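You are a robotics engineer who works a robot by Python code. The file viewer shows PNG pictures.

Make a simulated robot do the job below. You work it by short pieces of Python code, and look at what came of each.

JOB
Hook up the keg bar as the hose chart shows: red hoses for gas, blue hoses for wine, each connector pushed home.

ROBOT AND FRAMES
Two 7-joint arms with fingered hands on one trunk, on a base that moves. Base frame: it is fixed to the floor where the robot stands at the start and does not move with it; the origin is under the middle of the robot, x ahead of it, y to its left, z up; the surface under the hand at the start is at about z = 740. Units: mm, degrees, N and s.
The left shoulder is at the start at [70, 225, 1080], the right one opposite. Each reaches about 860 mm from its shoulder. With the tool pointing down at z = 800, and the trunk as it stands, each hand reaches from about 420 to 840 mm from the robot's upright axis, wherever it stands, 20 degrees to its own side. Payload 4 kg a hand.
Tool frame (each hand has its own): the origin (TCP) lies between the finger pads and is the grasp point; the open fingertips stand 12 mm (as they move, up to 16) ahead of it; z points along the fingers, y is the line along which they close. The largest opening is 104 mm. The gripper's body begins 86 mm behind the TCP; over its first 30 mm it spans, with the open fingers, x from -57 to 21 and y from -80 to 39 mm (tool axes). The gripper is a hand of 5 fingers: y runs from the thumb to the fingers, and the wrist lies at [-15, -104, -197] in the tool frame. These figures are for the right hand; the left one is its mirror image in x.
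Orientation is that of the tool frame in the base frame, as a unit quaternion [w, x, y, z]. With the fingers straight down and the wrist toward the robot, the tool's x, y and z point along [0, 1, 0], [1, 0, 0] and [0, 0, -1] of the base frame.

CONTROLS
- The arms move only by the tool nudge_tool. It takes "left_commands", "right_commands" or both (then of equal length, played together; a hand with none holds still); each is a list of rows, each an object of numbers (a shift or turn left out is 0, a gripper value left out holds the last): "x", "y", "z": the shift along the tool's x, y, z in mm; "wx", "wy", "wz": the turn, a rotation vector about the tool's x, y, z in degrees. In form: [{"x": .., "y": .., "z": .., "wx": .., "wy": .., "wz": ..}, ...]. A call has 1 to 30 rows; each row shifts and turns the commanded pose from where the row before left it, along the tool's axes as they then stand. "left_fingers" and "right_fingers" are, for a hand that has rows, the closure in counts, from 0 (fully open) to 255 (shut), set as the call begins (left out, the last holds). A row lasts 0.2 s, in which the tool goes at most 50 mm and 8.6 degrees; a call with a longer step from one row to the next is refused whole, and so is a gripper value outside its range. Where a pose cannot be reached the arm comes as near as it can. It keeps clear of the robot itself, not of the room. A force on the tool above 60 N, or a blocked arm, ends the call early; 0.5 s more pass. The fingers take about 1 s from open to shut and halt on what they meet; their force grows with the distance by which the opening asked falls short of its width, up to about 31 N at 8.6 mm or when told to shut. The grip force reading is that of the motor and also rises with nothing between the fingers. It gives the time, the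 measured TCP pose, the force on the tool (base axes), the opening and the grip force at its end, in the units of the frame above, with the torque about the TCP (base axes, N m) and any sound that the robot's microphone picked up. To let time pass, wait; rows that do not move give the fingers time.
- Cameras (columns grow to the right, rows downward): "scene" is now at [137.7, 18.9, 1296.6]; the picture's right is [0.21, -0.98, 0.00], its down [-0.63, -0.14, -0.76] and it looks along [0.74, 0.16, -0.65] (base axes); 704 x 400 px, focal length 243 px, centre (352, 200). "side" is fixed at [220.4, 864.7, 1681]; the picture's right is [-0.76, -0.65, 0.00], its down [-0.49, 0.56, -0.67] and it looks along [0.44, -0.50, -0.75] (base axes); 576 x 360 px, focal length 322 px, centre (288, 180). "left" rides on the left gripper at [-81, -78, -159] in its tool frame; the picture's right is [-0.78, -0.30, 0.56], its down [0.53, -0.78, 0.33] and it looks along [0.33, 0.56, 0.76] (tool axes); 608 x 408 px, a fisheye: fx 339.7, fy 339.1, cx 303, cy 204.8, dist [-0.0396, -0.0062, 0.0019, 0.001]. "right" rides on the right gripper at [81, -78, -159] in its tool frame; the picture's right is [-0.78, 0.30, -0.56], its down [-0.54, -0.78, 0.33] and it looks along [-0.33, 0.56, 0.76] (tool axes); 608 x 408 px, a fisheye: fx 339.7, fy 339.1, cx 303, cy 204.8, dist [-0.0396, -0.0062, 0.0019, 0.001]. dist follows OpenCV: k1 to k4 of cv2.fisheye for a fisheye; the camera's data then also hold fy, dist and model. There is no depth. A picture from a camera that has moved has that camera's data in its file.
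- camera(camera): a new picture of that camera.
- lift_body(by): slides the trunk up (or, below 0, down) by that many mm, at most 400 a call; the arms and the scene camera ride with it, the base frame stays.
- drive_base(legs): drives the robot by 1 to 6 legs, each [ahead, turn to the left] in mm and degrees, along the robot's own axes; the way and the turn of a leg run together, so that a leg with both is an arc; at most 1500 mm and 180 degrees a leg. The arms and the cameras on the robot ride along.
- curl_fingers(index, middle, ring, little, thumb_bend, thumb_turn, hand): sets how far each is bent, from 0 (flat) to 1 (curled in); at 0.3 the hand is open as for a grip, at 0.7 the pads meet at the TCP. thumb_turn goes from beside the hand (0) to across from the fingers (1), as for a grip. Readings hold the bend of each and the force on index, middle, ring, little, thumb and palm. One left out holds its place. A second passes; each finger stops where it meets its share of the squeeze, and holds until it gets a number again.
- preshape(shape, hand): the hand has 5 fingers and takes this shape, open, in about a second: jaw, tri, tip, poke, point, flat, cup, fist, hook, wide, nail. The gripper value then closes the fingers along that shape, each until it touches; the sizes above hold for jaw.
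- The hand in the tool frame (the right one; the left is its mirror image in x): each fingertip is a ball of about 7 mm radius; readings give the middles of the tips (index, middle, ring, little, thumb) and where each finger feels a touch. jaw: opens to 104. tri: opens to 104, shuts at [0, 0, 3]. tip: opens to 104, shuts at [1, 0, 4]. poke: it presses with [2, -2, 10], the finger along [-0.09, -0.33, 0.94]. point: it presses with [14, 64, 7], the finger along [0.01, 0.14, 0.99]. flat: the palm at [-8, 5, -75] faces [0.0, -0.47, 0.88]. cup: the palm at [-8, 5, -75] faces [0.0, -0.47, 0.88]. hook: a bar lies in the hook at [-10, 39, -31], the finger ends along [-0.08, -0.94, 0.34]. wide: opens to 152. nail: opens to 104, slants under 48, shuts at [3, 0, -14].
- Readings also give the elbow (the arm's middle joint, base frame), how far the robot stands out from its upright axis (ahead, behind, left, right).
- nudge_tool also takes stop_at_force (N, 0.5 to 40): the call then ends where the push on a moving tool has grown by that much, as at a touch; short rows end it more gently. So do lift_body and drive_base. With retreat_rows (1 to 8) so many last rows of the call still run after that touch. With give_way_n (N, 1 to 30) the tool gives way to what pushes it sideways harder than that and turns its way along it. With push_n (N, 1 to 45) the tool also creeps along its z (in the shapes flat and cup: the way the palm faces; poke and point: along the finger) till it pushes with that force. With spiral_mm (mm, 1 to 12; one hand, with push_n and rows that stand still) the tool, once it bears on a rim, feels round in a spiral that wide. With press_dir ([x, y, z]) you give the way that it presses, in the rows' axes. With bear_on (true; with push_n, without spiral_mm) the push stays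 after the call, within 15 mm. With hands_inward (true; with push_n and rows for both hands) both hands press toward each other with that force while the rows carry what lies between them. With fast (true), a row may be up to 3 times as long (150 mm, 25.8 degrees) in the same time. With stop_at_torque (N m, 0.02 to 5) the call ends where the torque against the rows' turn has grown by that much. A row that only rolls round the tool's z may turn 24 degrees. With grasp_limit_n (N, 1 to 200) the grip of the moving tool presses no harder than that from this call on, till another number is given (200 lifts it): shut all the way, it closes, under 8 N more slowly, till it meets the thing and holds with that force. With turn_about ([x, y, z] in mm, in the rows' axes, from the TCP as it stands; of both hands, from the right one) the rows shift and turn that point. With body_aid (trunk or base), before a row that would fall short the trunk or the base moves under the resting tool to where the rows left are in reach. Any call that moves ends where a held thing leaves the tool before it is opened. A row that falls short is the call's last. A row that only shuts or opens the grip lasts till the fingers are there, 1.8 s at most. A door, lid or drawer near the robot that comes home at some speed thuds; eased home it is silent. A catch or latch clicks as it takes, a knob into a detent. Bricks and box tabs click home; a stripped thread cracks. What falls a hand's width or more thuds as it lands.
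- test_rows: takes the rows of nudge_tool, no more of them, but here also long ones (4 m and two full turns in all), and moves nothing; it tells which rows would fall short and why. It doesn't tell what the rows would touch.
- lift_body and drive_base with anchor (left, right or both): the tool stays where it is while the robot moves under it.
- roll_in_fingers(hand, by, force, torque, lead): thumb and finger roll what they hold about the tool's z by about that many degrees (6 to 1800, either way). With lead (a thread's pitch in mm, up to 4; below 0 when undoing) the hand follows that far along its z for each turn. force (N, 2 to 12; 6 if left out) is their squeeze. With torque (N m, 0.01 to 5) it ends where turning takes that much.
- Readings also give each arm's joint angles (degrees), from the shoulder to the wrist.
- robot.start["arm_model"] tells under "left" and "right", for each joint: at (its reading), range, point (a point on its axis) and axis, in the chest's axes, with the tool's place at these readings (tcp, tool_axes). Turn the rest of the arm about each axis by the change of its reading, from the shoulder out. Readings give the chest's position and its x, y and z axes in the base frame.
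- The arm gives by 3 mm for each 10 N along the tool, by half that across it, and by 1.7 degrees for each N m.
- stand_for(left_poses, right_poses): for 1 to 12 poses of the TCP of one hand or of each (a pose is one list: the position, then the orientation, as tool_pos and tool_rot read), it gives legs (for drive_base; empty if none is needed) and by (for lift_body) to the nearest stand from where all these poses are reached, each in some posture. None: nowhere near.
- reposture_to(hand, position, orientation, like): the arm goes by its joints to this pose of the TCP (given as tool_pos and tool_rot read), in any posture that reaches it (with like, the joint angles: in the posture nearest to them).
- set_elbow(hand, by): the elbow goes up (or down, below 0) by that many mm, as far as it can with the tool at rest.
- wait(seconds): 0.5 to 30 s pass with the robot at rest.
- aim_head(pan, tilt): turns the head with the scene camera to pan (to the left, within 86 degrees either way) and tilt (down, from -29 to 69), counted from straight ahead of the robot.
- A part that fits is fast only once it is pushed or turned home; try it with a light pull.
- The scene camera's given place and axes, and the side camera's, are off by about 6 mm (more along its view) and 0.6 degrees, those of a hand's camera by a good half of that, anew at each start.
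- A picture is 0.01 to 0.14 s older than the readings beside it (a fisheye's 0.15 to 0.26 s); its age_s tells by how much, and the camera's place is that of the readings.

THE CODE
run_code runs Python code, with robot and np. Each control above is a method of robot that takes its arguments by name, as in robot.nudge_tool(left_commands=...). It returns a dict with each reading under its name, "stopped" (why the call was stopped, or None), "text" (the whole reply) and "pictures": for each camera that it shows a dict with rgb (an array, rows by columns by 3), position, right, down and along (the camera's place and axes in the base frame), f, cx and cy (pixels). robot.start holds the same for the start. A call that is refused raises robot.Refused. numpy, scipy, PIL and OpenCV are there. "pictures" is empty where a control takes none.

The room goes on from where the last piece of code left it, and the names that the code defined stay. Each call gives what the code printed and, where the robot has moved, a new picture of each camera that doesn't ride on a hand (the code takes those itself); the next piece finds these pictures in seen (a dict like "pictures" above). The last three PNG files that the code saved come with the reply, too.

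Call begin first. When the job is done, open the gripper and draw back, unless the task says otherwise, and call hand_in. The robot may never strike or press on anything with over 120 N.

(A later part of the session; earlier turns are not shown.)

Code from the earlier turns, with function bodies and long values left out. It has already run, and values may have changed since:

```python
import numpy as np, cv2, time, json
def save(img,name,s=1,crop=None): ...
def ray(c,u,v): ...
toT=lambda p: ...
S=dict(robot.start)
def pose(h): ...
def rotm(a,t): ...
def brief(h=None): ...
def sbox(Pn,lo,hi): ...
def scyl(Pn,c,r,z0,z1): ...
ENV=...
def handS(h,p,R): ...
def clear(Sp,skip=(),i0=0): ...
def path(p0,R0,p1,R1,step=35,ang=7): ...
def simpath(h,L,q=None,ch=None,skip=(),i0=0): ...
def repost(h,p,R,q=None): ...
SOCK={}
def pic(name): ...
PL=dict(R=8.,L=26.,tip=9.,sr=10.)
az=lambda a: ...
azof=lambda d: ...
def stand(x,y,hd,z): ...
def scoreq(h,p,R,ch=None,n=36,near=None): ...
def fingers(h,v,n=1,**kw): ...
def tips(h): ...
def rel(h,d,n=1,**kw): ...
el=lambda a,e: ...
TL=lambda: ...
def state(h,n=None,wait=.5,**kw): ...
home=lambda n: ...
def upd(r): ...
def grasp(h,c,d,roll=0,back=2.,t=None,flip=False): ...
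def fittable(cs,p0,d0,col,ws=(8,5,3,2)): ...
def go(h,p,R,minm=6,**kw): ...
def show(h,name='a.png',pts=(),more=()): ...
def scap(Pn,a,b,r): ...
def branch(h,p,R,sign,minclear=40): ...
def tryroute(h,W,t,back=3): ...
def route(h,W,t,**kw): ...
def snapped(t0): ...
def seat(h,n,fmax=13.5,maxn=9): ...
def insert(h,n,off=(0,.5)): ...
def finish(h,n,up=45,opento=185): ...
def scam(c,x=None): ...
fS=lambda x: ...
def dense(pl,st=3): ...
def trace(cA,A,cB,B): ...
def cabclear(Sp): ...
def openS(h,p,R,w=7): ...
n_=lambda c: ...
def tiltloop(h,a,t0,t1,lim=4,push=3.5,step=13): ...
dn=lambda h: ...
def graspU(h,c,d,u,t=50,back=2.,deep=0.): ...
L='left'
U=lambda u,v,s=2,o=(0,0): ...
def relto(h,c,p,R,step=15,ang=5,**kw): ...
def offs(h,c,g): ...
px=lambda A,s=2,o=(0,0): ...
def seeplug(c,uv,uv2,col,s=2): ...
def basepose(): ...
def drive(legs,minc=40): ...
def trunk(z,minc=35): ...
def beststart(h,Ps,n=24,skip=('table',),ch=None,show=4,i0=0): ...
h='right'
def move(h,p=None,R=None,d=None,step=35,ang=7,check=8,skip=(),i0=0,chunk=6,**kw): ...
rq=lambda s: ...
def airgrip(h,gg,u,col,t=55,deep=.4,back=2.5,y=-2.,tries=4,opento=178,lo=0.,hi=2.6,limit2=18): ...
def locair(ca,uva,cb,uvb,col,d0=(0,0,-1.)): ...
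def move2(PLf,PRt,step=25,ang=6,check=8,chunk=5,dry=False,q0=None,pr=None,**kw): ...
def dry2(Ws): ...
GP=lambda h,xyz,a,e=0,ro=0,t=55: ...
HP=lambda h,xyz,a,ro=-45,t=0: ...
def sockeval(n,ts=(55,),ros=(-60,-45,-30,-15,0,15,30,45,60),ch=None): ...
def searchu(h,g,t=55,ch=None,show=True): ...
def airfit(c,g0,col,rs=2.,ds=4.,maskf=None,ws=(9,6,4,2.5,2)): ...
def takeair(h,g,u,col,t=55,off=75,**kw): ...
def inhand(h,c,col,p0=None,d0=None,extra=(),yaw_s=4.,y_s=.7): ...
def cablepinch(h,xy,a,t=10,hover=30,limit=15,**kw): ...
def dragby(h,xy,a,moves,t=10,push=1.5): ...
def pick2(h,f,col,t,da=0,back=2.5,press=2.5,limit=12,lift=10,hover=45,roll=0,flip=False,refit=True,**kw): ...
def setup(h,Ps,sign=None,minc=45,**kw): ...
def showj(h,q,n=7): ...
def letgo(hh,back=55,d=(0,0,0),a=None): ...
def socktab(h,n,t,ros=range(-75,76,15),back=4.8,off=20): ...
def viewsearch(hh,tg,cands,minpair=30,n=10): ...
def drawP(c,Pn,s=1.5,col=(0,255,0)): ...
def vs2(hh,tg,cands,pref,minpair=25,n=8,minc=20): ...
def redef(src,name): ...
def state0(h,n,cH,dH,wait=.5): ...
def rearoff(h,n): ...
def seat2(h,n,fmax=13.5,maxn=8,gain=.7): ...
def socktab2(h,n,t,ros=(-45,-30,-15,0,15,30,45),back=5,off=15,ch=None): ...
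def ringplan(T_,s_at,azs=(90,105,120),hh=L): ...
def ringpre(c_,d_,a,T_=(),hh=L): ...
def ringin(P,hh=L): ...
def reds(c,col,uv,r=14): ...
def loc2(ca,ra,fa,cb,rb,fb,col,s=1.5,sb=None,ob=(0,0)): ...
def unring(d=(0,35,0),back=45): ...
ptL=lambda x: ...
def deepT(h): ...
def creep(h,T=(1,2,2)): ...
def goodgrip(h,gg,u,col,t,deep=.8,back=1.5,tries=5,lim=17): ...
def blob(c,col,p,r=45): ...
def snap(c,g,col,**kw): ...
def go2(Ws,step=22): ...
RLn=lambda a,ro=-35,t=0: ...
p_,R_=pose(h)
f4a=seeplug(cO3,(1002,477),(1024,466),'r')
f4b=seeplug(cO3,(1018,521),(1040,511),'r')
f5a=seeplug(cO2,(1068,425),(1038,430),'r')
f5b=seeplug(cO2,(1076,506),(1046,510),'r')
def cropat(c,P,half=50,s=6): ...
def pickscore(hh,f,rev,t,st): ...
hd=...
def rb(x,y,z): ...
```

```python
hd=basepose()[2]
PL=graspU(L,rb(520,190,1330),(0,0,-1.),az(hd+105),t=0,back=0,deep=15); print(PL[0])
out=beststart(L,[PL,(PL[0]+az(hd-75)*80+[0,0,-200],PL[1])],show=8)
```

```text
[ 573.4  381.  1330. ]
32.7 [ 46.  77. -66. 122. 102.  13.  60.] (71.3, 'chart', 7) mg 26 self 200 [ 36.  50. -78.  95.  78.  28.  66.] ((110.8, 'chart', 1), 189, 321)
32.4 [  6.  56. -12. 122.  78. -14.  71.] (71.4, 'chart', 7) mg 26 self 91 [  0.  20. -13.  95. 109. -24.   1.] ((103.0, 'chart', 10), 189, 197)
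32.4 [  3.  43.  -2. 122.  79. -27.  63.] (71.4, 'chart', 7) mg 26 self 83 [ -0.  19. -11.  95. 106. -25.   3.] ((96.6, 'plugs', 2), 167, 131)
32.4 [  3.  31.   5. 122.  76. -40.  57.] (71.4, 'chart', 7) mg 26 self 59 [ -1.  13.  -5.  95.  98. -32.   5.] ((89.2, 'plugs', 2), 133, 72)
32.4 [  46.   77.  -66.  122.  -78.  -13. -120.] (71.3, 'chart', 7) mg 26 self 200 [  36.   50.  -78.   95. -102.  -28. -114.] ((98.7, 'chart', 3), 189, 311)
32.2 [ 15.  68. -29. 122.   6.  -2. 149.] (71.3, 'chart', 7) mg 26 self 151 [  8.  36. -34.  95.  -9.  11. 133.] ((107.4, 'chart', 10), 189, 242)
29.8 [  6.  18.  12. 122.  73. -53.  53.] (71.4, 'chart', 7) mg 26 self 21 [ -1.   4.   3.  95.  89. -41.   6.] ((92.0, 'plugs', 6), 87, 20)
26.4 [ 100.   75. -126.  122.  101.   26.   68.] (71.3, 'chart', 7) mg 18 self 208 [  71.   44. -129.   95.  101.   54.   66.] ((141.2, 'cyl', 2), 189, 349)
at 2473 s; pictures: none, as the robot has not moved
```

```python
repost(L,*PL,out[0][1]); brief(L)
PR=HP(h,rb(520,-170,1280),hd-25,10,20); go(h,*PR)
drive([(0,93-basepose()[2]),(260,0),(0,-58)])
```

```text
left p [ 572.7  381.7 1330.1] F [ 0.6 -0.6 -0.5] gap 61.8 ff [0.1, 0.0, 0.0, 0.0, 0.0, 0.0] q [43, 76, -64, 121, 100, 13, 62] el [  75.  553. 1380.]
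at [ 715.   65. 1281.] q [83, 51, -74, 115, 75, -74, -9] el [ 634. -307. 1425.] ((219.0, 'taps', 0), (336.7, 'taps', 24))
sweep (224.2, 'taps', 0, 'right') to 158 262 35
base [ 153.1  257.5   37.4 1445.4] None
at 2486 s; pictures: scene, side
```

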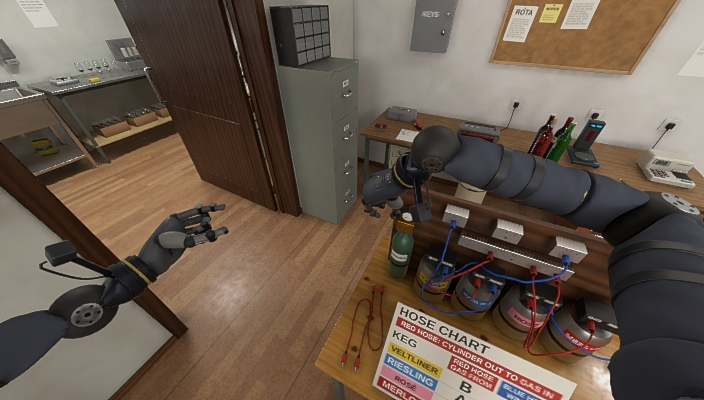

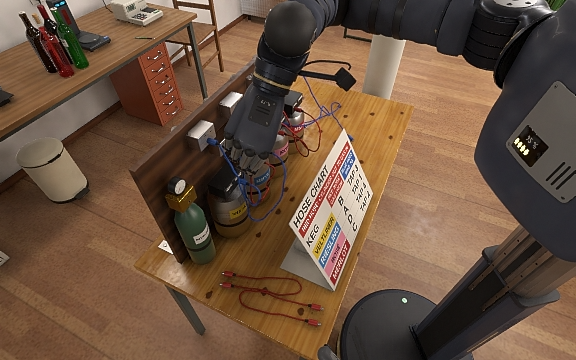

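```python
cs=scam(pic('scene'))
def onplane(c,uv,z):
    o,d=ray(c,*uv); return o+d*(z-o[2])/d[2]
for uv in [(187,330),(175,341),(110,395),(200,180),(275,210),(300,214),(340,225),(360,190)]: print(uv,onplane(cs,uv,0).round())
brief(L); brief(h)
print(drawP is not None, S['stands out'])
save(drawP(cs,[f4a[0],f4b[0],f5a[0],f5b[0],SOCK['OUT'],SOCK['IN'],SOCK['B'],SOCK['G1']],s=2),'a.png')
```

```text
(187, 330) [ 375. 1585.    0.]
(175, 341) [ 297. 1593.    0.]
(110, 395) [ -38. 1653.    0.]
(200, 180) [1554. 2986.    0.]
(275, 210) [1542. 1844.    0.]
(300, 214) [1609. 1582.    0.]
(340, 225) [1655. 1152.    0.]
(360, 190) [2231. 1214.    0.]
left p [ 459.7  716.5 1329.1] F [0.4 0.2 0.5] gap 61.8 ff [0.1, 0.1, 0.1, 0.0, 0.1, 0.1] q [43, 76, -63, 121, 100, 13, 62] el [ -60.  775. 1380.]
right p [ 666.9  439.7 1281.3] F [ 0.2 -1.1 -0.2] gap 22.3 ff [0.0, 0.0, 0.1, 0.0, 0.0, 0.1] q [83, 51, -73, 116, 75, -74, -9] el [ 671.   57. 1423.]
True [570.0, 270.0, 614.0, 541.0]
at 2486 s; pictures: a.png
```

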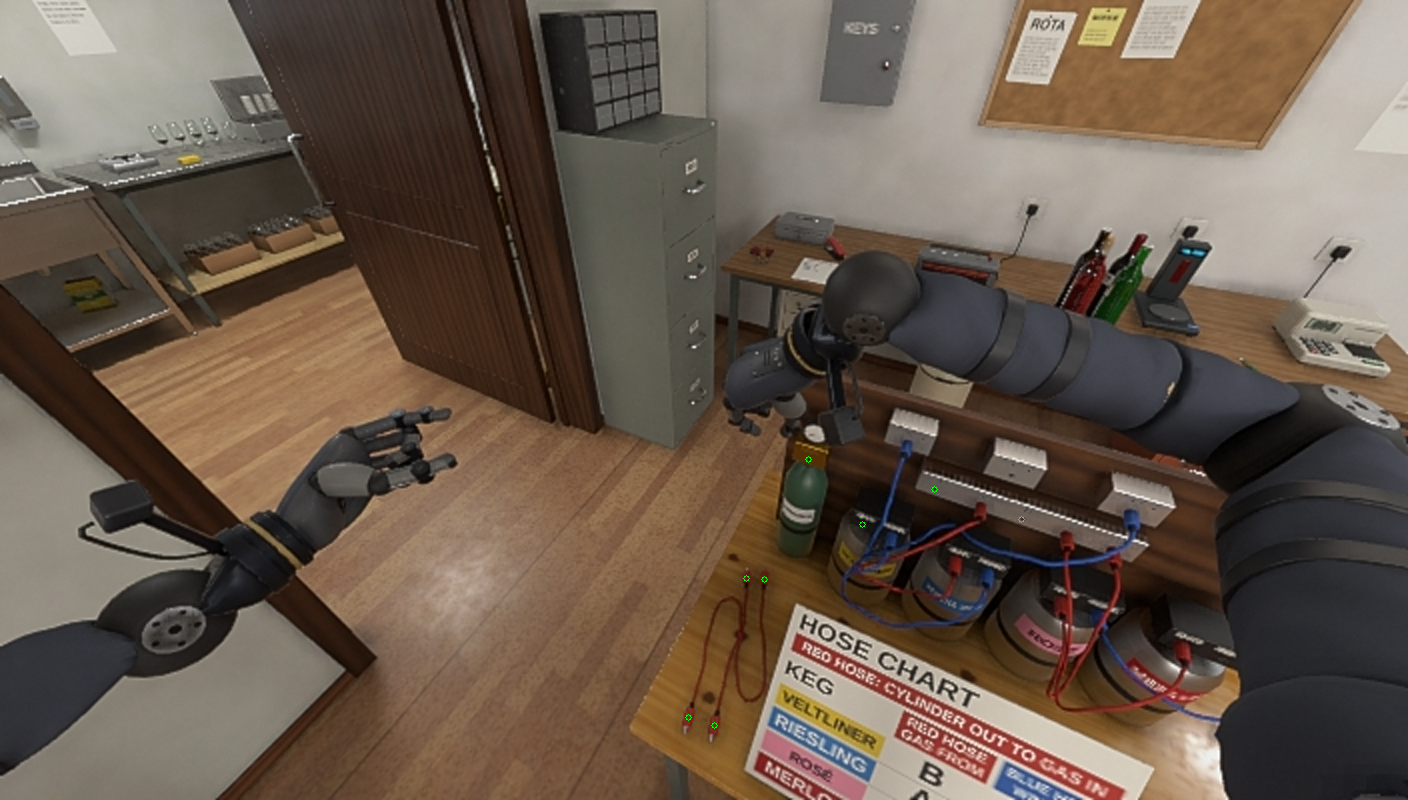

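```python
trunk(1350)
fr=(f5b[0],-f5b[1]); t=30
Pp=grasp(h,fr[0],fr[1],0,t=t,back=0); a0=azof(fr[1])
Ps=[(Pp[0]+[30,0,330],Pp[1]),(Pp[0]+[0,0,45],Pp[1]),Pp,(Pp[0]+[0,0,60],Pp[1]),grasp(h,(560,480,950),el(a0,-30),0,t=t),grasp(h,(620,480,1150),el(a0,-50),0,t=t)]
out=beststart(h,Ps,show=6)
```

```text
chest 1349.0 None
at 2488 s; pictures: scene, side
```

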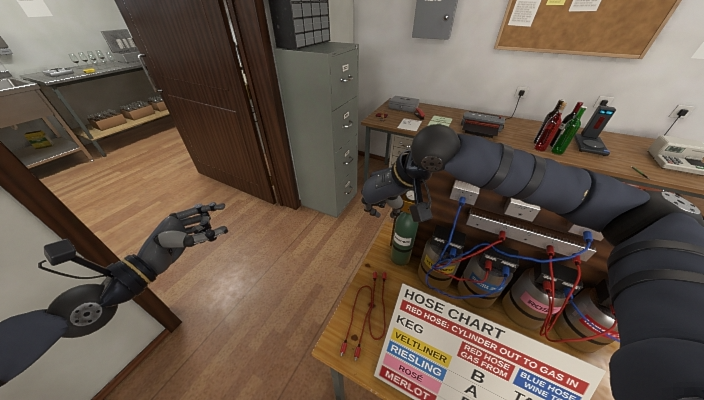

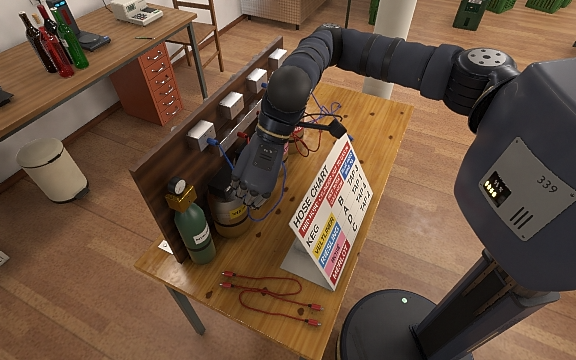

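```python
for P in Ps: 
    s,q=scoreq(h,*P,n=18); print(P[0].round(),round(s),None if q is None else q.round(),clear(handS(h,*P),skip=('table',)))
print(basepose())
for hd in (10,20,37):
  for z in (1350,1430):
    ch=stand(153,257,hd,z); print(hd,z,[round(scoreq(h,*P,n=14,ch=ch)[0]) for P in Ps])
```

```text
[ 531.  470. 1081.] 8 [ 36.  32. -55. 136.  22. -86.  -1.] (145.2, 'chart', 1)
[501. 470. 796.] 40 [ 23.  30. -82.  98. -15. -45.  23.] (63.9, 'chart', 11)
[501. 470. 751.] 45 [ 17.  26. -75.  88. -20. -37.  21.] (52.5, 'chart', 11)
[501. 470. 811.] 39 [  9.  27. -62. 101. -10. -44.   2.] (68.7, 'chart', 11)
[558. 480. 954.] 36 [ 53.  43. -80. 108.  60. -46.  -0.] (75.2, 'chart', 15)
[ 620.  480. 1155.] 45 [ 86.  47. -86.  94. 117. -61. -17.] (170.2, 'chart', 1)
(np.float64(152.94967009714324), np.float64(256.28509206970085), 37.42300605872833, np.float64(1348.7))
10 1350 [29, 30, 27, 31, 30, 24]
10 1430 [35, 24, 16, 25, 27, 23]
20 1350 [21, 38, 35, 39, 43, 40]
20 1430 [28, 33, 27, 34, 40, 39]
37 1350 [8, 45, 40, 43, 37, 42]
37 1430 [15, 45, 41, 45, 45, 45]
at 2488 s; pictures: none, as the robot has not moved
```

```python
Ps=[grasp(h,(640,490,1150),el(a0,-25),0,t=t),grasp(h,(570,490,940),el(a0,-20),0,t=t),(Pp[0]+[0,0,45],Pp[1]),Pp,(Pp[0]+[0,0,60],Pp[1]),grasp(h,(560,480,950),el(a0,-30),0,t=t),grasp(h,(620,480,1150),el(a0,-45),0,t=t)]
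Lp=[]; pr=pose(h)
for P in Ps: Lp+=path(*pr,*P,45,10); pr=P
print(simpath(h,Lp,skip=('table',)))
out=beststart(h,Ps,show=6)
```

```text
{'ok': True, 'clear': (52.6, 'chart', 11), 'self': 73, 'pair': 228, 'margin': 32, 'q': array([ 77.8,  46.5, -74.6,  98.1, 105.1, -64.7, -12.7])}
47.9 [ 70.  45. -63. 108.  79. -68.  -8.] (52.6, 'chart', 11) mg 32 self 63 [ 71.  45. -66.  98. 101. -70. -11.] ((175.1, 'chart', 1), 210, 231)
47.9 [ 86.  48. -85. 108.  87. -56.  -6.] (52.6, 'chart', 11) mg 32 self 83 [ 88.  48. -89.  98. 112. -58. -15.] ((174.7, 'chart', 1), 219, 231)
47.8 [ 57.  38. -45. 108.  72. -80. -11.] (52.6, 'chart', 11) mg 32 self 39 [ 59.  38. -46.  98.  90. -82. -10.] ((149.4, 'chart', 25), 190, 231)
31.3 [ 104.   47. -107.  108.   96.  -43.   -6.] (52.6, 'chart', 11) mg 21 self 88 [ 105.   46. -111.   98.  127.  -47.  -23.] ((175.0, 'chart', 1), 216, 231)
24.7 [ 48.  29. -31. 108.  64. -92. -16.] (52.6, 'chart', 11) mg 21 self 15 [ 50.  29. -30.  98.  80. -94. -11.] ((101.1, 'chart', 25), 161, 226)
2.6 [ 118.   42. -127.  108.  107.  -31.  -11.] (52.6, 'chart', 11) mg 2 self 88 [ 105.   45. -113.   98.  128.  -46.  -24.] ((174.6, 'chart', 1), 201, 217)
at 2488 s; pictures: none, as the robot has not moved
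```

```python
fingers(h,186,3)
for P in Ps[:2]: move(h,*P)
pick2(h,fr,'r',t,back=0,limit=17)
```

```text
off [ 1.9  3.9 -4.6] 0.2
off [-2.8 -2.6  3.3] 0.2
Traceback (most recent call last):
  File "code383", line 3, in <module>
    pick2(h,fr,'r',t,back=0,limit=17)
    ~~~~~^^^^^^^^^^^^^^^^^^^^^^^^^^^^
  File "code200", line 9, in pick2
    g=fittable([c1],f[0],f[1],col,(10,7,4,2.5,2)); print('seen',g[0],round(azof(g[1]),1),round(g[2],2),len(g[3][0]),'shift',g[0]-f[0])
  File "code47", line 11, in fittable
    x=np.r_[p0[0],p0[1],azof(d0)]; un=lambda x:(np.array([x[0],x[1],747.9]),az(x[2])); l=PL['L']/2
                                                                                         ~~^^^^^
TypeError: tuple indices must be integers or slices, not str
at 2495 s; pictures: scene, side
```

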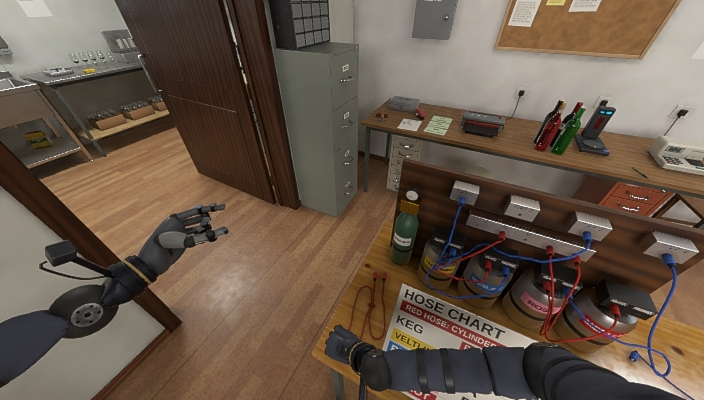

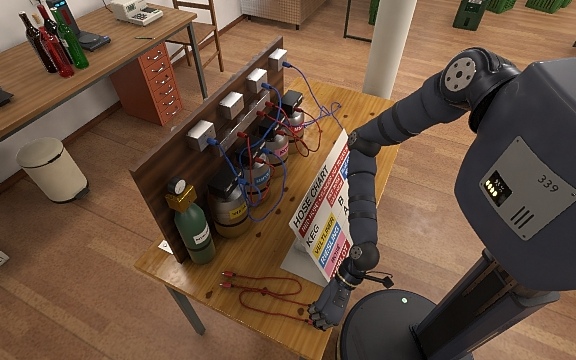

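```python
import linecache,re,types
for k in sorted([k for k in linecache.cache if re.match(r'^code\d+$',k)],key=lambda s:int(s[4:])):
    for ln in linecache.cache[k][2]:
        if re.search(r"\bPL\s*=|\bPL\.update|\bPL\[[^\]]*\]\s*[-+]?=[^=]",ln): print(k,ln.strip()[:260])
def gl(code):
    import dis
    s={i.argval for i in dis.get_instructions(code) if i.opname=='LOAD_GLOBAL'}
    for c_ in code.co_consts:
        if isinstance(c_,types.CodeType): s|=gl(c_)
    return s
G=globals(); used={}
for n_,f_ in list(G.items()):
    if isinstance(f_,types.FunctionType) and f_.__globals__ is G:
        for g_ in gl(f_.__code__):
            if g_ in G and not callable(G[g_]) and not isinstance(G[g_],types.ModuleType): used.setdefault(g_,[]).append(n_)
print({k:(v if len(v)<4 else len(v)) for k,v in used.items()})
```

```text
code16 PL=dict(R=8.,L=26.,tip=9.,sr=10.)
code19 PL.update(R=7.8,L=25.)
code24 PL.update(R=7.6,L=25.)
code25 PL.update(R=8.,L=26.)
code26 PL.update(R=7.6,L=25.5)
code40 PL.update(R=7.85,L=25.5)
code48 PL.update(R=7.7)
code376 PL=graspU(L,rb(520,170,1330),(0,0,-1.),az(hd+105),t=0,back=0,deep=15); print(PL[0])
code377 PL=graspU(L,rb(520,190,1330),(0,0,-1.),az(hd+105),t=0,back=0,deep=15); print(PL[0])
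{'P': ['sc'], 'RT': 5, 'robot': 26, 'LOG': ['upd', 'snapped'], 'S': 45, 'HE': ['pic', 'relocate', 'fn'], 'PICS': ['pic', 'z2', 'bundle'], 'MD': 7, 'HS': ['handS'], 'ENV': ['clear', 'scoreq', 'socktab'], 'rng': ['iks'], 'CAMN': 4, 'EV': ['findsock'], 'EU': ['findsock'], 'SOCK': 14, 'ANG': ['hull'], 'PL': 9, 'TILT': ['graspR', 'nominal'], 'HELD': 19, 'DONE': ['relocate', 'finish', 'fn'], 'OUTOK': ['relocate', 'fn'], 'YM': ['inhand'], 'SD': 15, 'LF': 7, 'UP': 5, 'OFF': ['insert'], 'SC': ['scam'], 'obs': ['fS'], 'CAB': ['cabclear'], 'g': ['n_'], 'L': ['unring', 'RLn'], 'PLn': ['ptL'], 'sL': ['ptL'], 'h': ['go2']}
at 2495 s; pictures: none, as the robot has not moved
```

```python
PL=dict(R=7.7,L=25.5,tip=9.,sr=10.); print(TL(),home('W2'))
pick2(h,fr,'r',t,back=0,limit=17)
```

```text
21.75 (array([832.6, 106.6, 961.2]), array([ 1., -0.,  0.]))
seen [503.5 473.7 747.9] 11.0 0.24 66 shift [0.7 3.  0. ]
touch at [502.4 474.6 753.1] want [501.8 473.4 750.9] [0.9, 0.1, 0.1, 0.0, 0.2, 0.0]
pressed [-2.  -1.2  7.4] [1.0, 0.0, 0.1, 0.0, 6.3, 0.1]
closed [501.6 475.6 752.7] [0.3 1.  5.2] 12.0 [18.4, 0.0, 0.0, 0.0, 15.0, 0.0] [749.4 750.9]
right t 2504.2 gap 11.2 [6.5, 0.0, 0.0, 0.1, 6.5, 0.0] tips [[0.1, 12.5, 3.9], [-8.9, -1.4, -58.8], [-0.1, -12.0, 2.1]] touch [[1.3, 9.0, 5.9], None, None, None, [1.9, -7.5, 3.8]]
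inhand n 42 rms 0.29 b 0.14 t 32.8 yaw -0.9 ahead -2.5 deep -1.1 az 10.1 el -2.6 gap 11.2
at 2504 s; pictures: scene, side, pick_right.png
```

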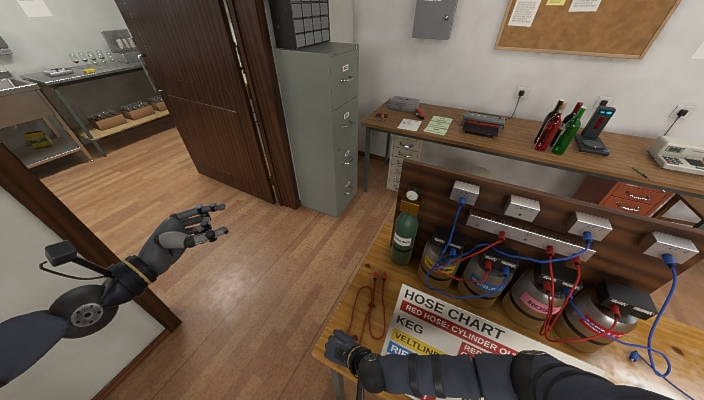

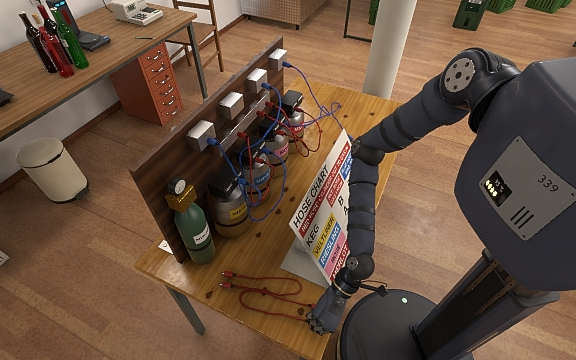

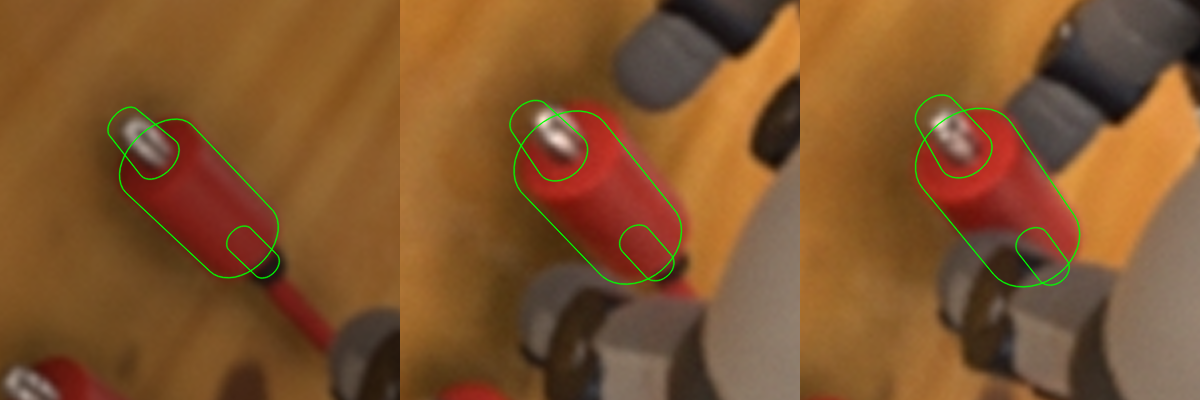

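```python
o=creep(h,(1,2)); show(h)
```

```text
creep [(-0.87, np.float64(-0.9), np.float64(-2.8), 11.2, 6.4, 44), (-0.89, np.float64(-0.9), np.float64(-2.9), 11.2, 6.5, 42)]
at 2507 s; pictures: scene, side, a.png
```

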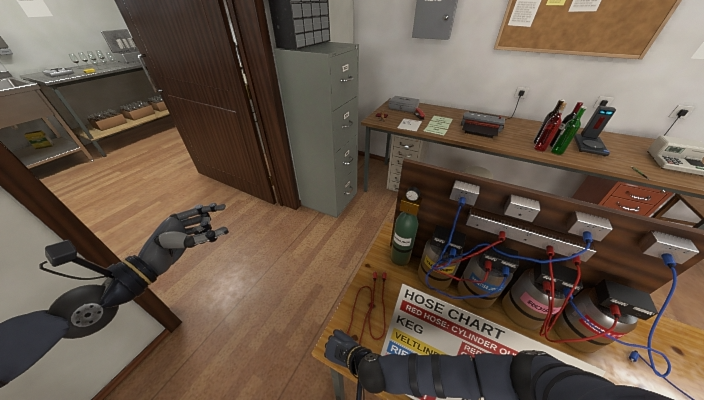

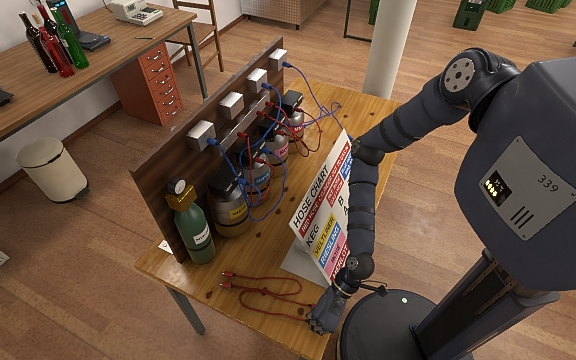

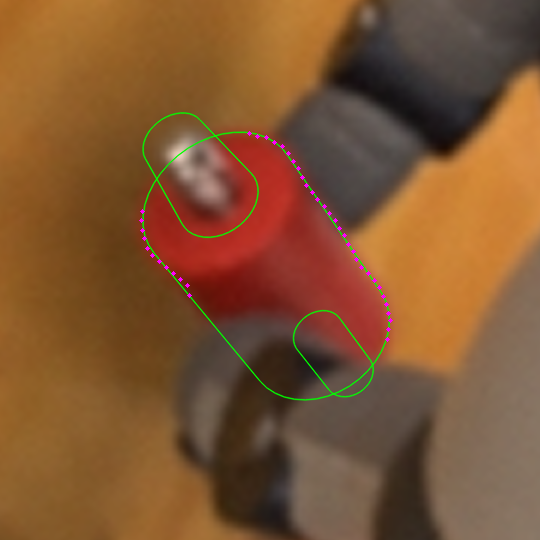

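```python
r=rel(h,(0,0,-14),7,stop_at_force=3); print(pose(h)[0],toT(S[h+'_force']),S[h+'_finger forces'],tips(h)[[0,4],2])
fingers(h,208,5); print(S[h+'_finger_gap'],toT(S[h+'_force']),S[h+'_finger forces'],tips(h)[[0,4],2])
r=rel(h,(0,0,-4),4,stop_at_force=5); print(pose(h)[0],toT(S[h+'_force']),S[h+'_finger forces'],tips(h)[[0,4],2])
show(h)
```

```text
[501.3 474.1 752.4] [0.2 0.1 1. ] [9.6, 0.1, 0.0, 0.0, 9.5, 0.1] [748.5 750.6]
19.3 [-0.1  0.5  0.3] [0.1, 0.0, 0.0, 0.1, 0.0, 0.0] [748.2 749.9]
[501.6 474.  752.1] [0.5 0.3 1.5] [1.9, 0.0, 0.0, 0.1, 0.0, 0.0] [748.5 749.5]
at 2512 s; pictures: scene, side, a.png
```

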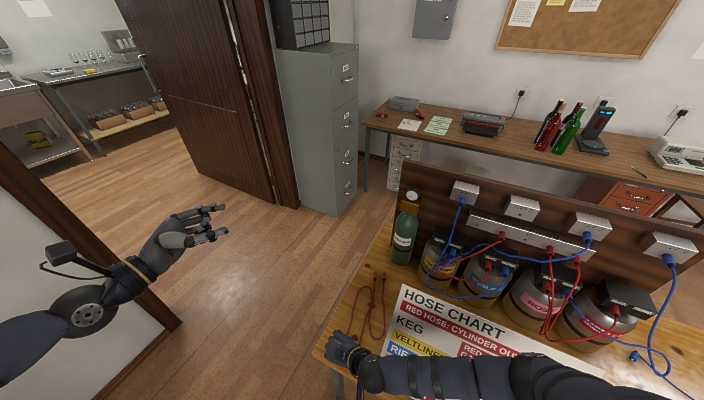

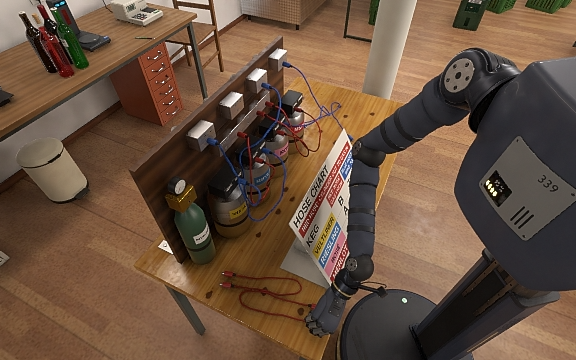

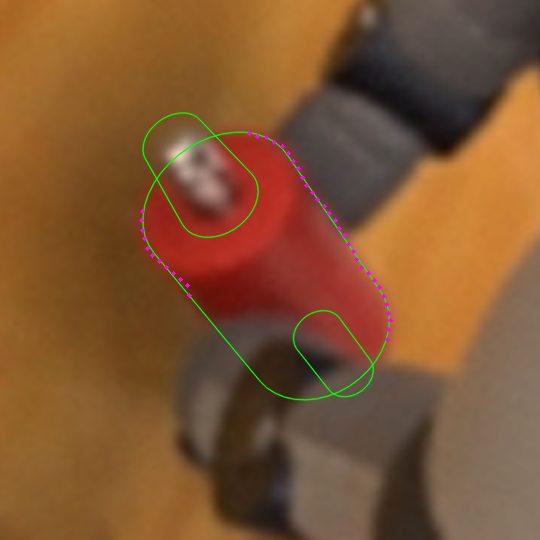

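```python
r=rel(h,(0,0,-2.5),2); print(pose(h)[0],toT(S[h+'_force']),S[h+'_finger forces'],tips(h)[[0,4],2])
fingers(h,255,6,grasp_limit_n=17); print('closed',pose(h)[0],toT(S[h+'_force']),S[h+'_finger_gap'],S[h+'_finger forces'],tips(h)[[0,4],2])
rel(h,(0,0,12),2); o=creep(h,(.7,1.5,2)); show(h)
```

```text
[501.1 473.5 751.5] [-1.4 -0.   6.1] [1.5, 0.0, 0.0, 0.0, 4.3, 0.1] [748.5 748.8]
closed [502.8 475.3 753.4] [2.1 0.6 6.5] 17.5 [18.5, 0.1, 0.0, 0.0, 12.5, 0.0] [750.2 751.3]
   creep [(-1.6, np.float64(-1.1), np.float64(-3.5), 13.8, 5.1, 47), (-1.55, np.float64(-0.9), np.float64(-2.7), 12.9, 5.5, 46), (-1.35, np.float64(-1.2), np.float64(-2.9), 13.2, 5.6, 44)]
at 2520 s; pictures: scene, side, a.png
```

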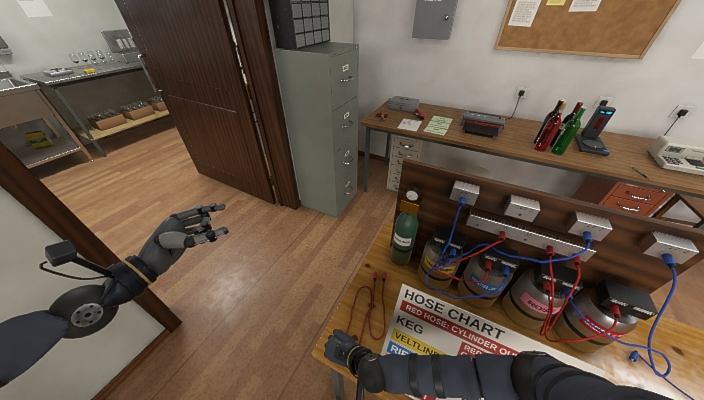

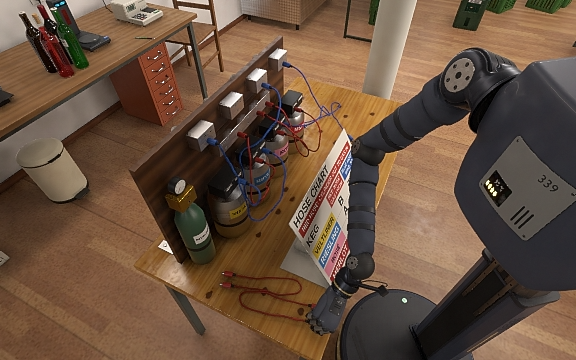

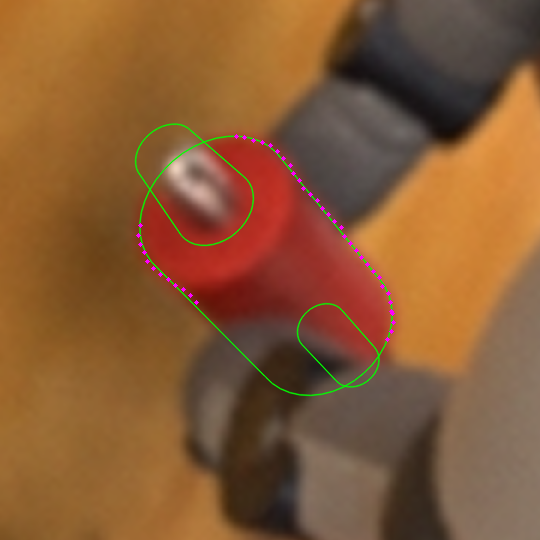

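```python
r=rel(h,(0,0,-15),7,stop_at_force=2.5); print(pose(h)[0],toT(S[h+'_force']))
fingers(h,186,5); rel(h,(0,0,40),3); upd(robot.wait(seconds=.5)); c1=pic(h)
g_=fittable([c1],fr[0],fr[1],'r',(10,7,4,2.5,2)); print(g_[0],azof(g_[1]),g_[2]); fr=(g_[0],g_[1])
t=45; Pp=grasp(h,fr[0],fr[1],0,t=t,back=0); print(simpath(h,path(*pose(h),Pp[0]+[0,0,45],Pp[1])+path(Pp[0]+[0,0,45],Pp[1],*Pp),skip=('table',)))
pick2(h,fr,'r',t,back=0,limit=17,press=1.)
o=creep(h,(.7,1.5,2))
```

```text
[500.4 474.3 753.2] [-0.4 -0.3 -0.4]
[501.1 474.6 747.9] 11.316105063948626 0.24245162266707215
{'ok': True, 'clear': (56.7, 'chart', 11), 'self': 29, 'pair': 386, 'margin': 45, 'q': array([ 15.6,  22.3, -81.6,  83.1, -45.1, -45.5,  34.1])}
seen [501.8 474.8 747.9] 11.3 0.19 64 shift [0.7 0.2 0. ]
touch at [498.5 476.3 750.3] want [499.4 474.3 750.4] [1.2, 0.1, 0.1, 0.0, 0.8, 0.1]
pressed [0.2 1.4 3.7] [3.0, 0.0, 0.0, 0.0, 1.2, 0.1]
closed [498.9 476.  751.4] [1.  1.2 4.6] 11.2 [17.9, 0.1, 0.0, 0.1, 14.3, 0.1] [748.4 750.3]
right t 2535.3 gap 10.8 [6.7, 0.1, 0.0, 0.0, 6.5, 0.0] tips [[0.3, 12.0, 4.0], [-8.2, -2.1, -59.4], [0.1, -13.0, 3.0]] touch [[0.4, 8.3, 4.6], None, None, None, [1.1, -8.1, 4.0]]
inhand n 38 rms 0.37 b 0.04 t 46.7 yaw -0.2 ahead -2.0 deep -0.6 az 11.5 el -1.7 gap 10.8
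   creep [(-0.59, np.float64(-0.4), np.float64(-2.8), 10.8, 6.7, 39), (-0.54, np.float64(-0.4), np.float64(-2.8), 10.8, 6.8, 38), (-0.53, np.float64(-0.4), np.float64(-2.9), 10.8, 6.8, 38)]
at 2540 s; pictures: scene, side, pick_right.png
```

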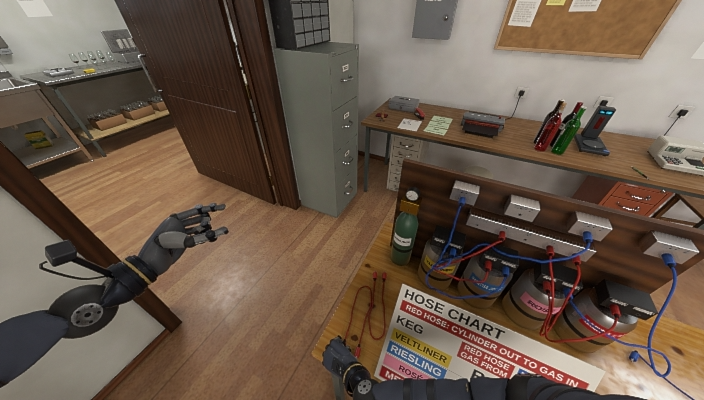

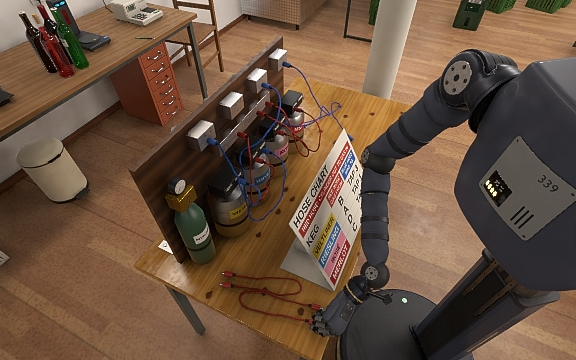

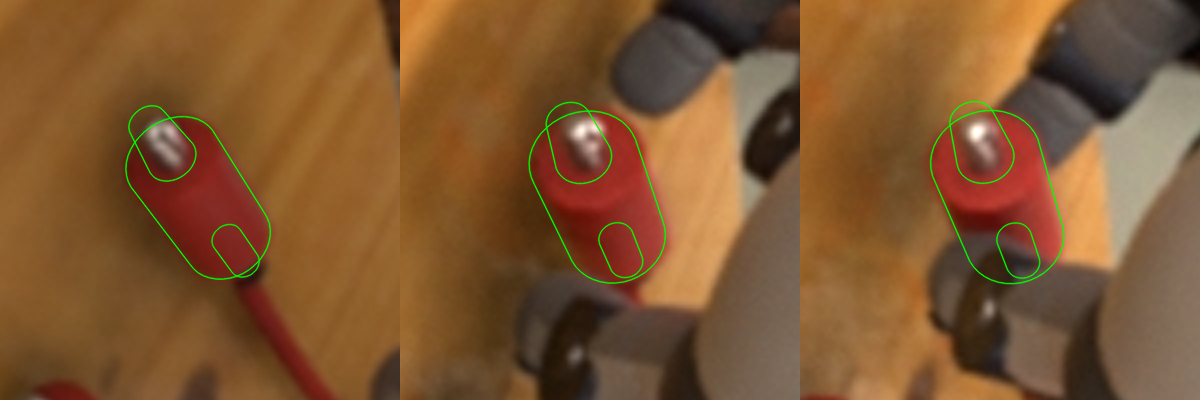

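```python
a0=11
def liftpath(Ws,t,step=25):
    for xyz,a,e in Ws:
        P=grasp(h,xyz,el(a,e),0,t=t,back=0); move(h,*P,step=step,ang=5,skip=('table',)); H=state(h,wait=0); print('   deepT %.2f'%deepT(h),S[h+'_finger forces'][0],toT(S[h+'_force']),np.round(S[h+'_joint angles']))
        if S[h+'_finger_gap']<5 or deepT(h)<-2.2: show(h); raise Exception('grip doubtful')
Wl=[((530,475,830),a0,-15),((590,480,950),a0,-35),((630,480,1080),a0,-50),((650,470,1180),a0,-55)]
Lp=[]; pr=pose(h)
for xyz,a,e in Wl: P=grasp(h,xyz,el(a,e),0,t=45,back=0); Lp+=path(*pr,*P,45,10); pr=P
print(simpath(h,Lp,skip=('table',)))
liftpath(Wl[:3],45)
```

```text
{'ok': True, 'clear': (60.9, 'chart', 11), 'self': 64, 'pair': 251, 'margin': 34, 'q': array([ 76.5,  47.3, -66.8,  97.2, 101.1, -70.7, -14. ])}
relocate: too few 0
inhand n 40 rms 0.30 b -0.01 t 47.6 yaw -2.0 ahead -2.1 deep -0.6 az 8.7 el -17.8 gap 10.2
   deepT -1.15 6.9 [0.6 0.4 0.8] [ 28.  33. -81. 103.  -8. -48.  19.]
relocate: too few 0
inhand n 39 rms 0.26 b -0.01 t 48.3 yaw -1.0 ahead -2.4 deep -0.9 az 9.6 el -38.3 gap 10.6
   deepT -0.93 7.1 [-0.3  0.8 -0.2] [ 52.  44. -80. 109.  47. -46.   3.]
relocate: too few 0
inhand n 38 rms 0.43 b -0.00 t 49.5 yaw 0.6 ahead -2.3 deep -1.3 az 11.8 el -54.1 gap 9.9
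   deepT -1.15 6.5 [ 0.   0.  -0.1] [ 67.  47. -72. 102.  87. -59. -13.]
at 2545 s; pictures: scene, side
```

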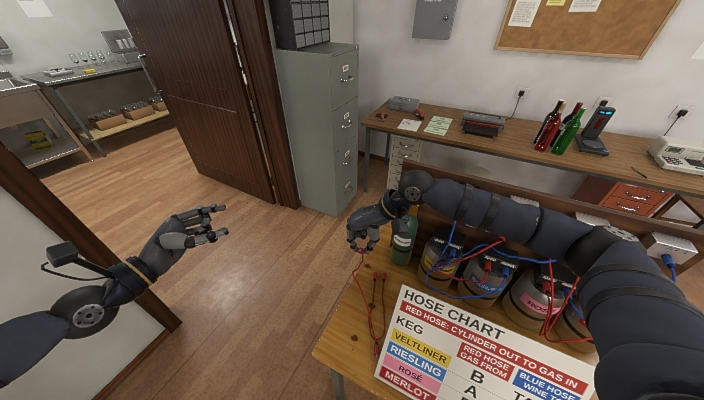

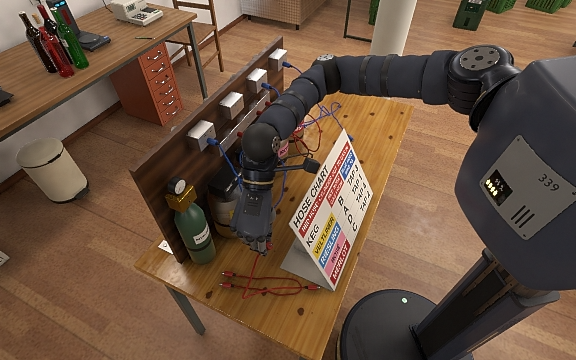

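```python
PLp=graspU(L,(590,630,960),(0,0,-1.),az(115),t=0,back=0,deep=15)
print(simpath(L,path(*pose(L),*PLp)))
move(L,*PLp,step=45,ang=8); H=state(h,wait=.5); print(deepT(h))
cl=pic(L); cs=scam(pic('scene')); sd=pic('side')
save(drawP(cl,[H['p']],s=2),'a.png')
im=cv2.resize(np.ascontiguousarray(cs['rgb'][220:380,300:440]).astype(np.uint8),None,fx=6,fy=6,interpolation=cv2.INTER_CUBIC); save(im,'b.png')
```

```text
{'ok': True, 'clear': (203.5, 'table', 7), 'self': 144, 'pair': 144, 'margin': 27, 'q': array([  52.2,   24. , -101.8,   48.6,   34.9,   51.5,  120.4])}
relocate: too few 0
inhand n 39 rms 0.45 b 0.06 t 49.9 yaw -1.2 ahead -2.3 deep -1.2 az 8.6 el -54.5 gap 12.1
-1.061852715862499
at 2551 s; pictures: scene, side, a.png, b.png
```

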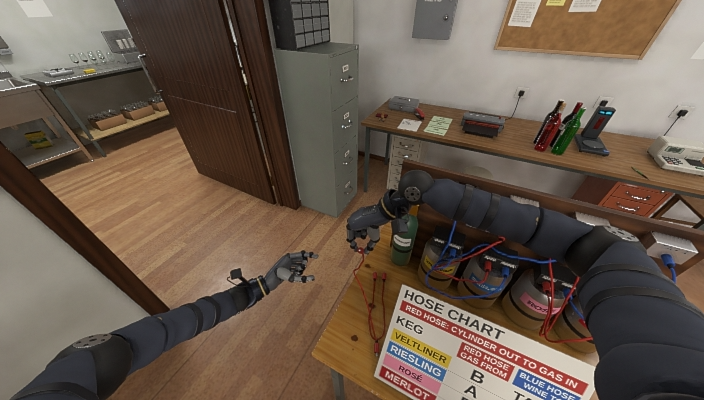

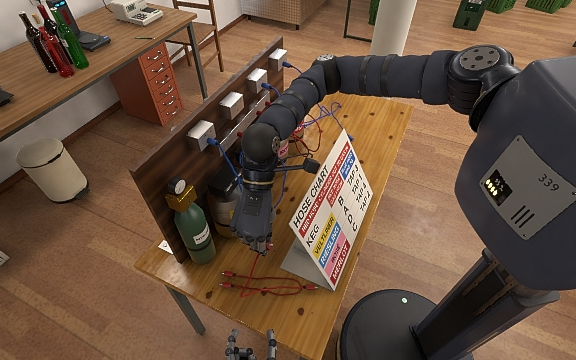

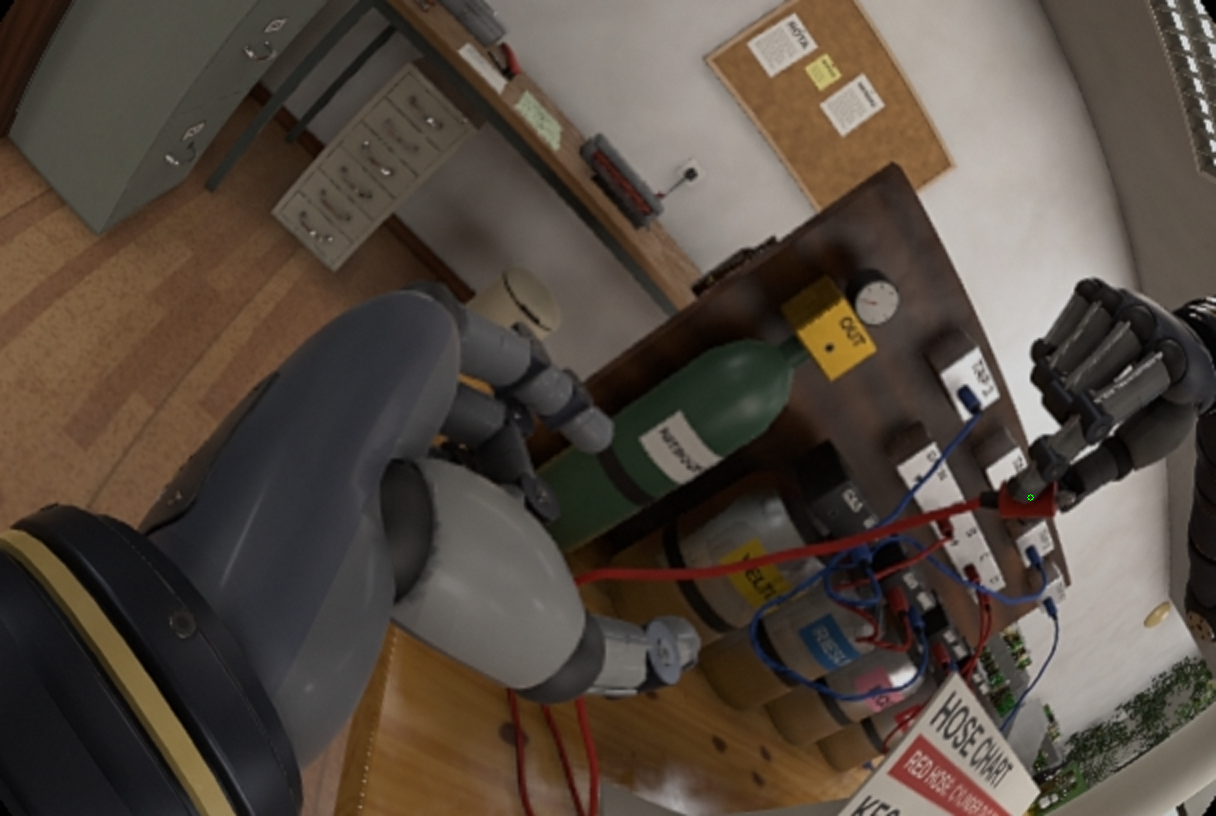

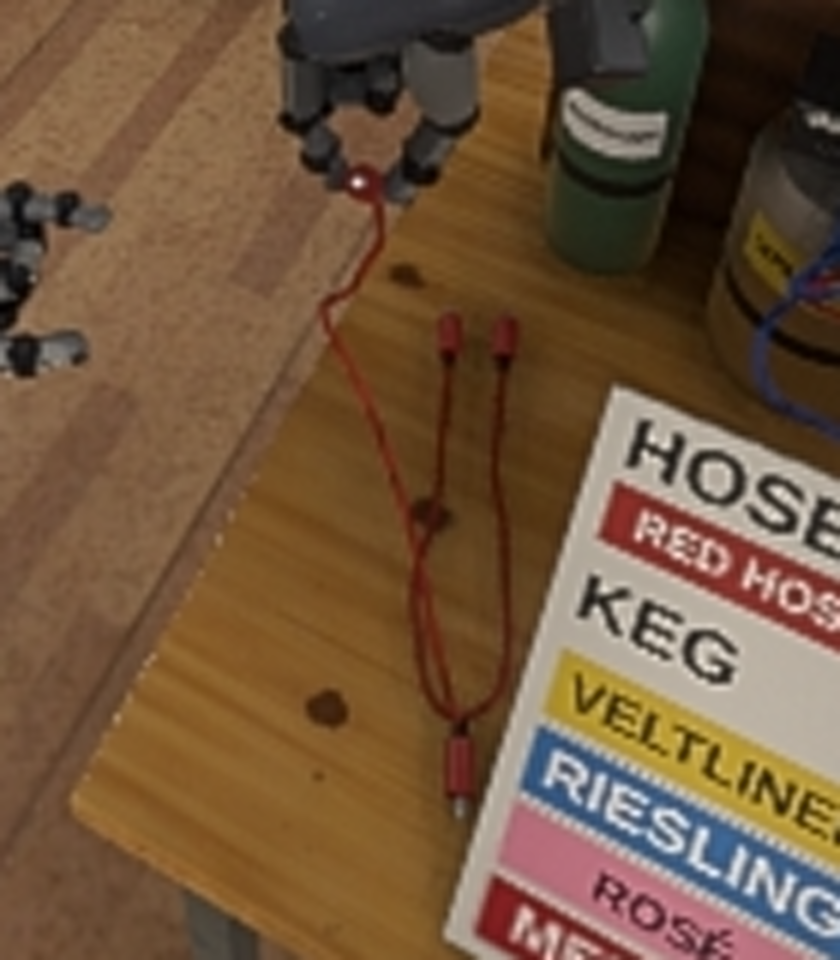

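```python
up2=lambda pts_,s=2,o=(0,0):[(o[0]+(x+.5)/s-.5,o[1]+(y+.5)/s-.5) for x,y in pts_]
A_=up2([(990,500),(940,512),(890,530),(840,545),(780,558),(720,570),(650,575),(585,578)])
B_=up2([(372,195),(381,225),(372,255),(350,290),(327,303),(327,325),(350,375),(380,440),(405,510),(425,590),(455,710)],6,(300,220))
Tr=trace(cl,A_,cs,B_); print(Tr[::3].round()); 
save(np.hstack([drawP(sd,Tr,s=2)[300:700,350:750],drawP(cs,Tr,s=2)[400:800,550:950]]),'a.png')
c_,d_=ringplan(Tr,170,azs=(90,105,120,135))
```

```text
[[ 637.  481. 1064.]
 [ 642.  483. 1054.]
 [ 647.  483. 1044.]
 [ 650.  483. 1032.]
 [ 653.  482. 1021.]
 [ 656.  484. 1010.]
 [ 658.  486.  999.]
 [ 661.  488.  988.]
 [ 662.  491.  977.]
 [ 665.  494.  966.]
 [ 666.  498.  955.]
 [ 669.  501.  943.]
 [ 670.  505.  932.]
 [ 674.  509.  921.]
 [ 677.  513.  910.]
 [ 678.  520.  900.]
 [ 682.  524.  888.]
 [ 687.  526.  875.]]
[676.9 514.  909.3] [ 0.2  0.4 -0.9]
90 False False (116.6, 'chart', 1) pair 85 mg 2 4 [  64.   -4. -143.   28.   53.   57.  107.]
105 True True (138.9, 'table', 7) pair 116 mg 29 10 [  49.   -6. -103.   12.   25.   55.  104.]
120 True True (128.3, 'table', 16) pair 127 mg 38 24 [ 42.   1. -88.  30.  34.  45.  82.]
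135 True True (93.0, 'table', 17) pair 135 mg 37 21 [ 35.  -2. -77.  30.  41.  48.  67.]
at 2551 s; pictures: a.png
```

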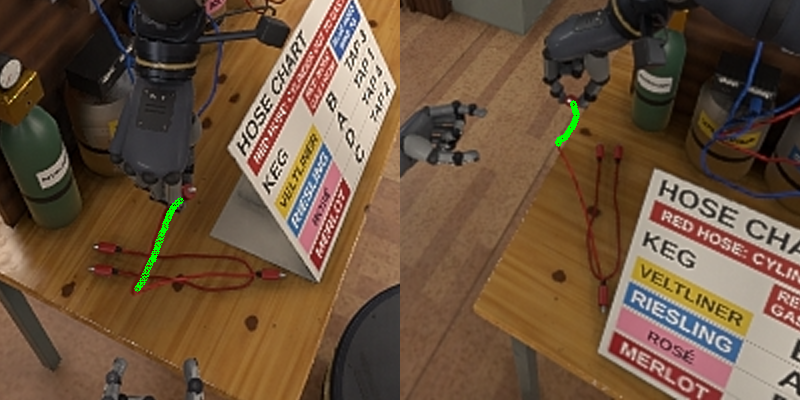

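```python
c_,d_=ringplan(Tr,178,azs=(125,)); Pr=ringpre(c_,d_,125,Tr)
```

```text
[678.3 517.2 902.8] [ 0.2  0.4 -0.9]
125 True True (111.8, 'table', 17) pair 135 mg 37 21 [ 40.  -2. -86.  24.  36.  48.  80.]
at 2552 s; pictures: scene, side, a.png
```

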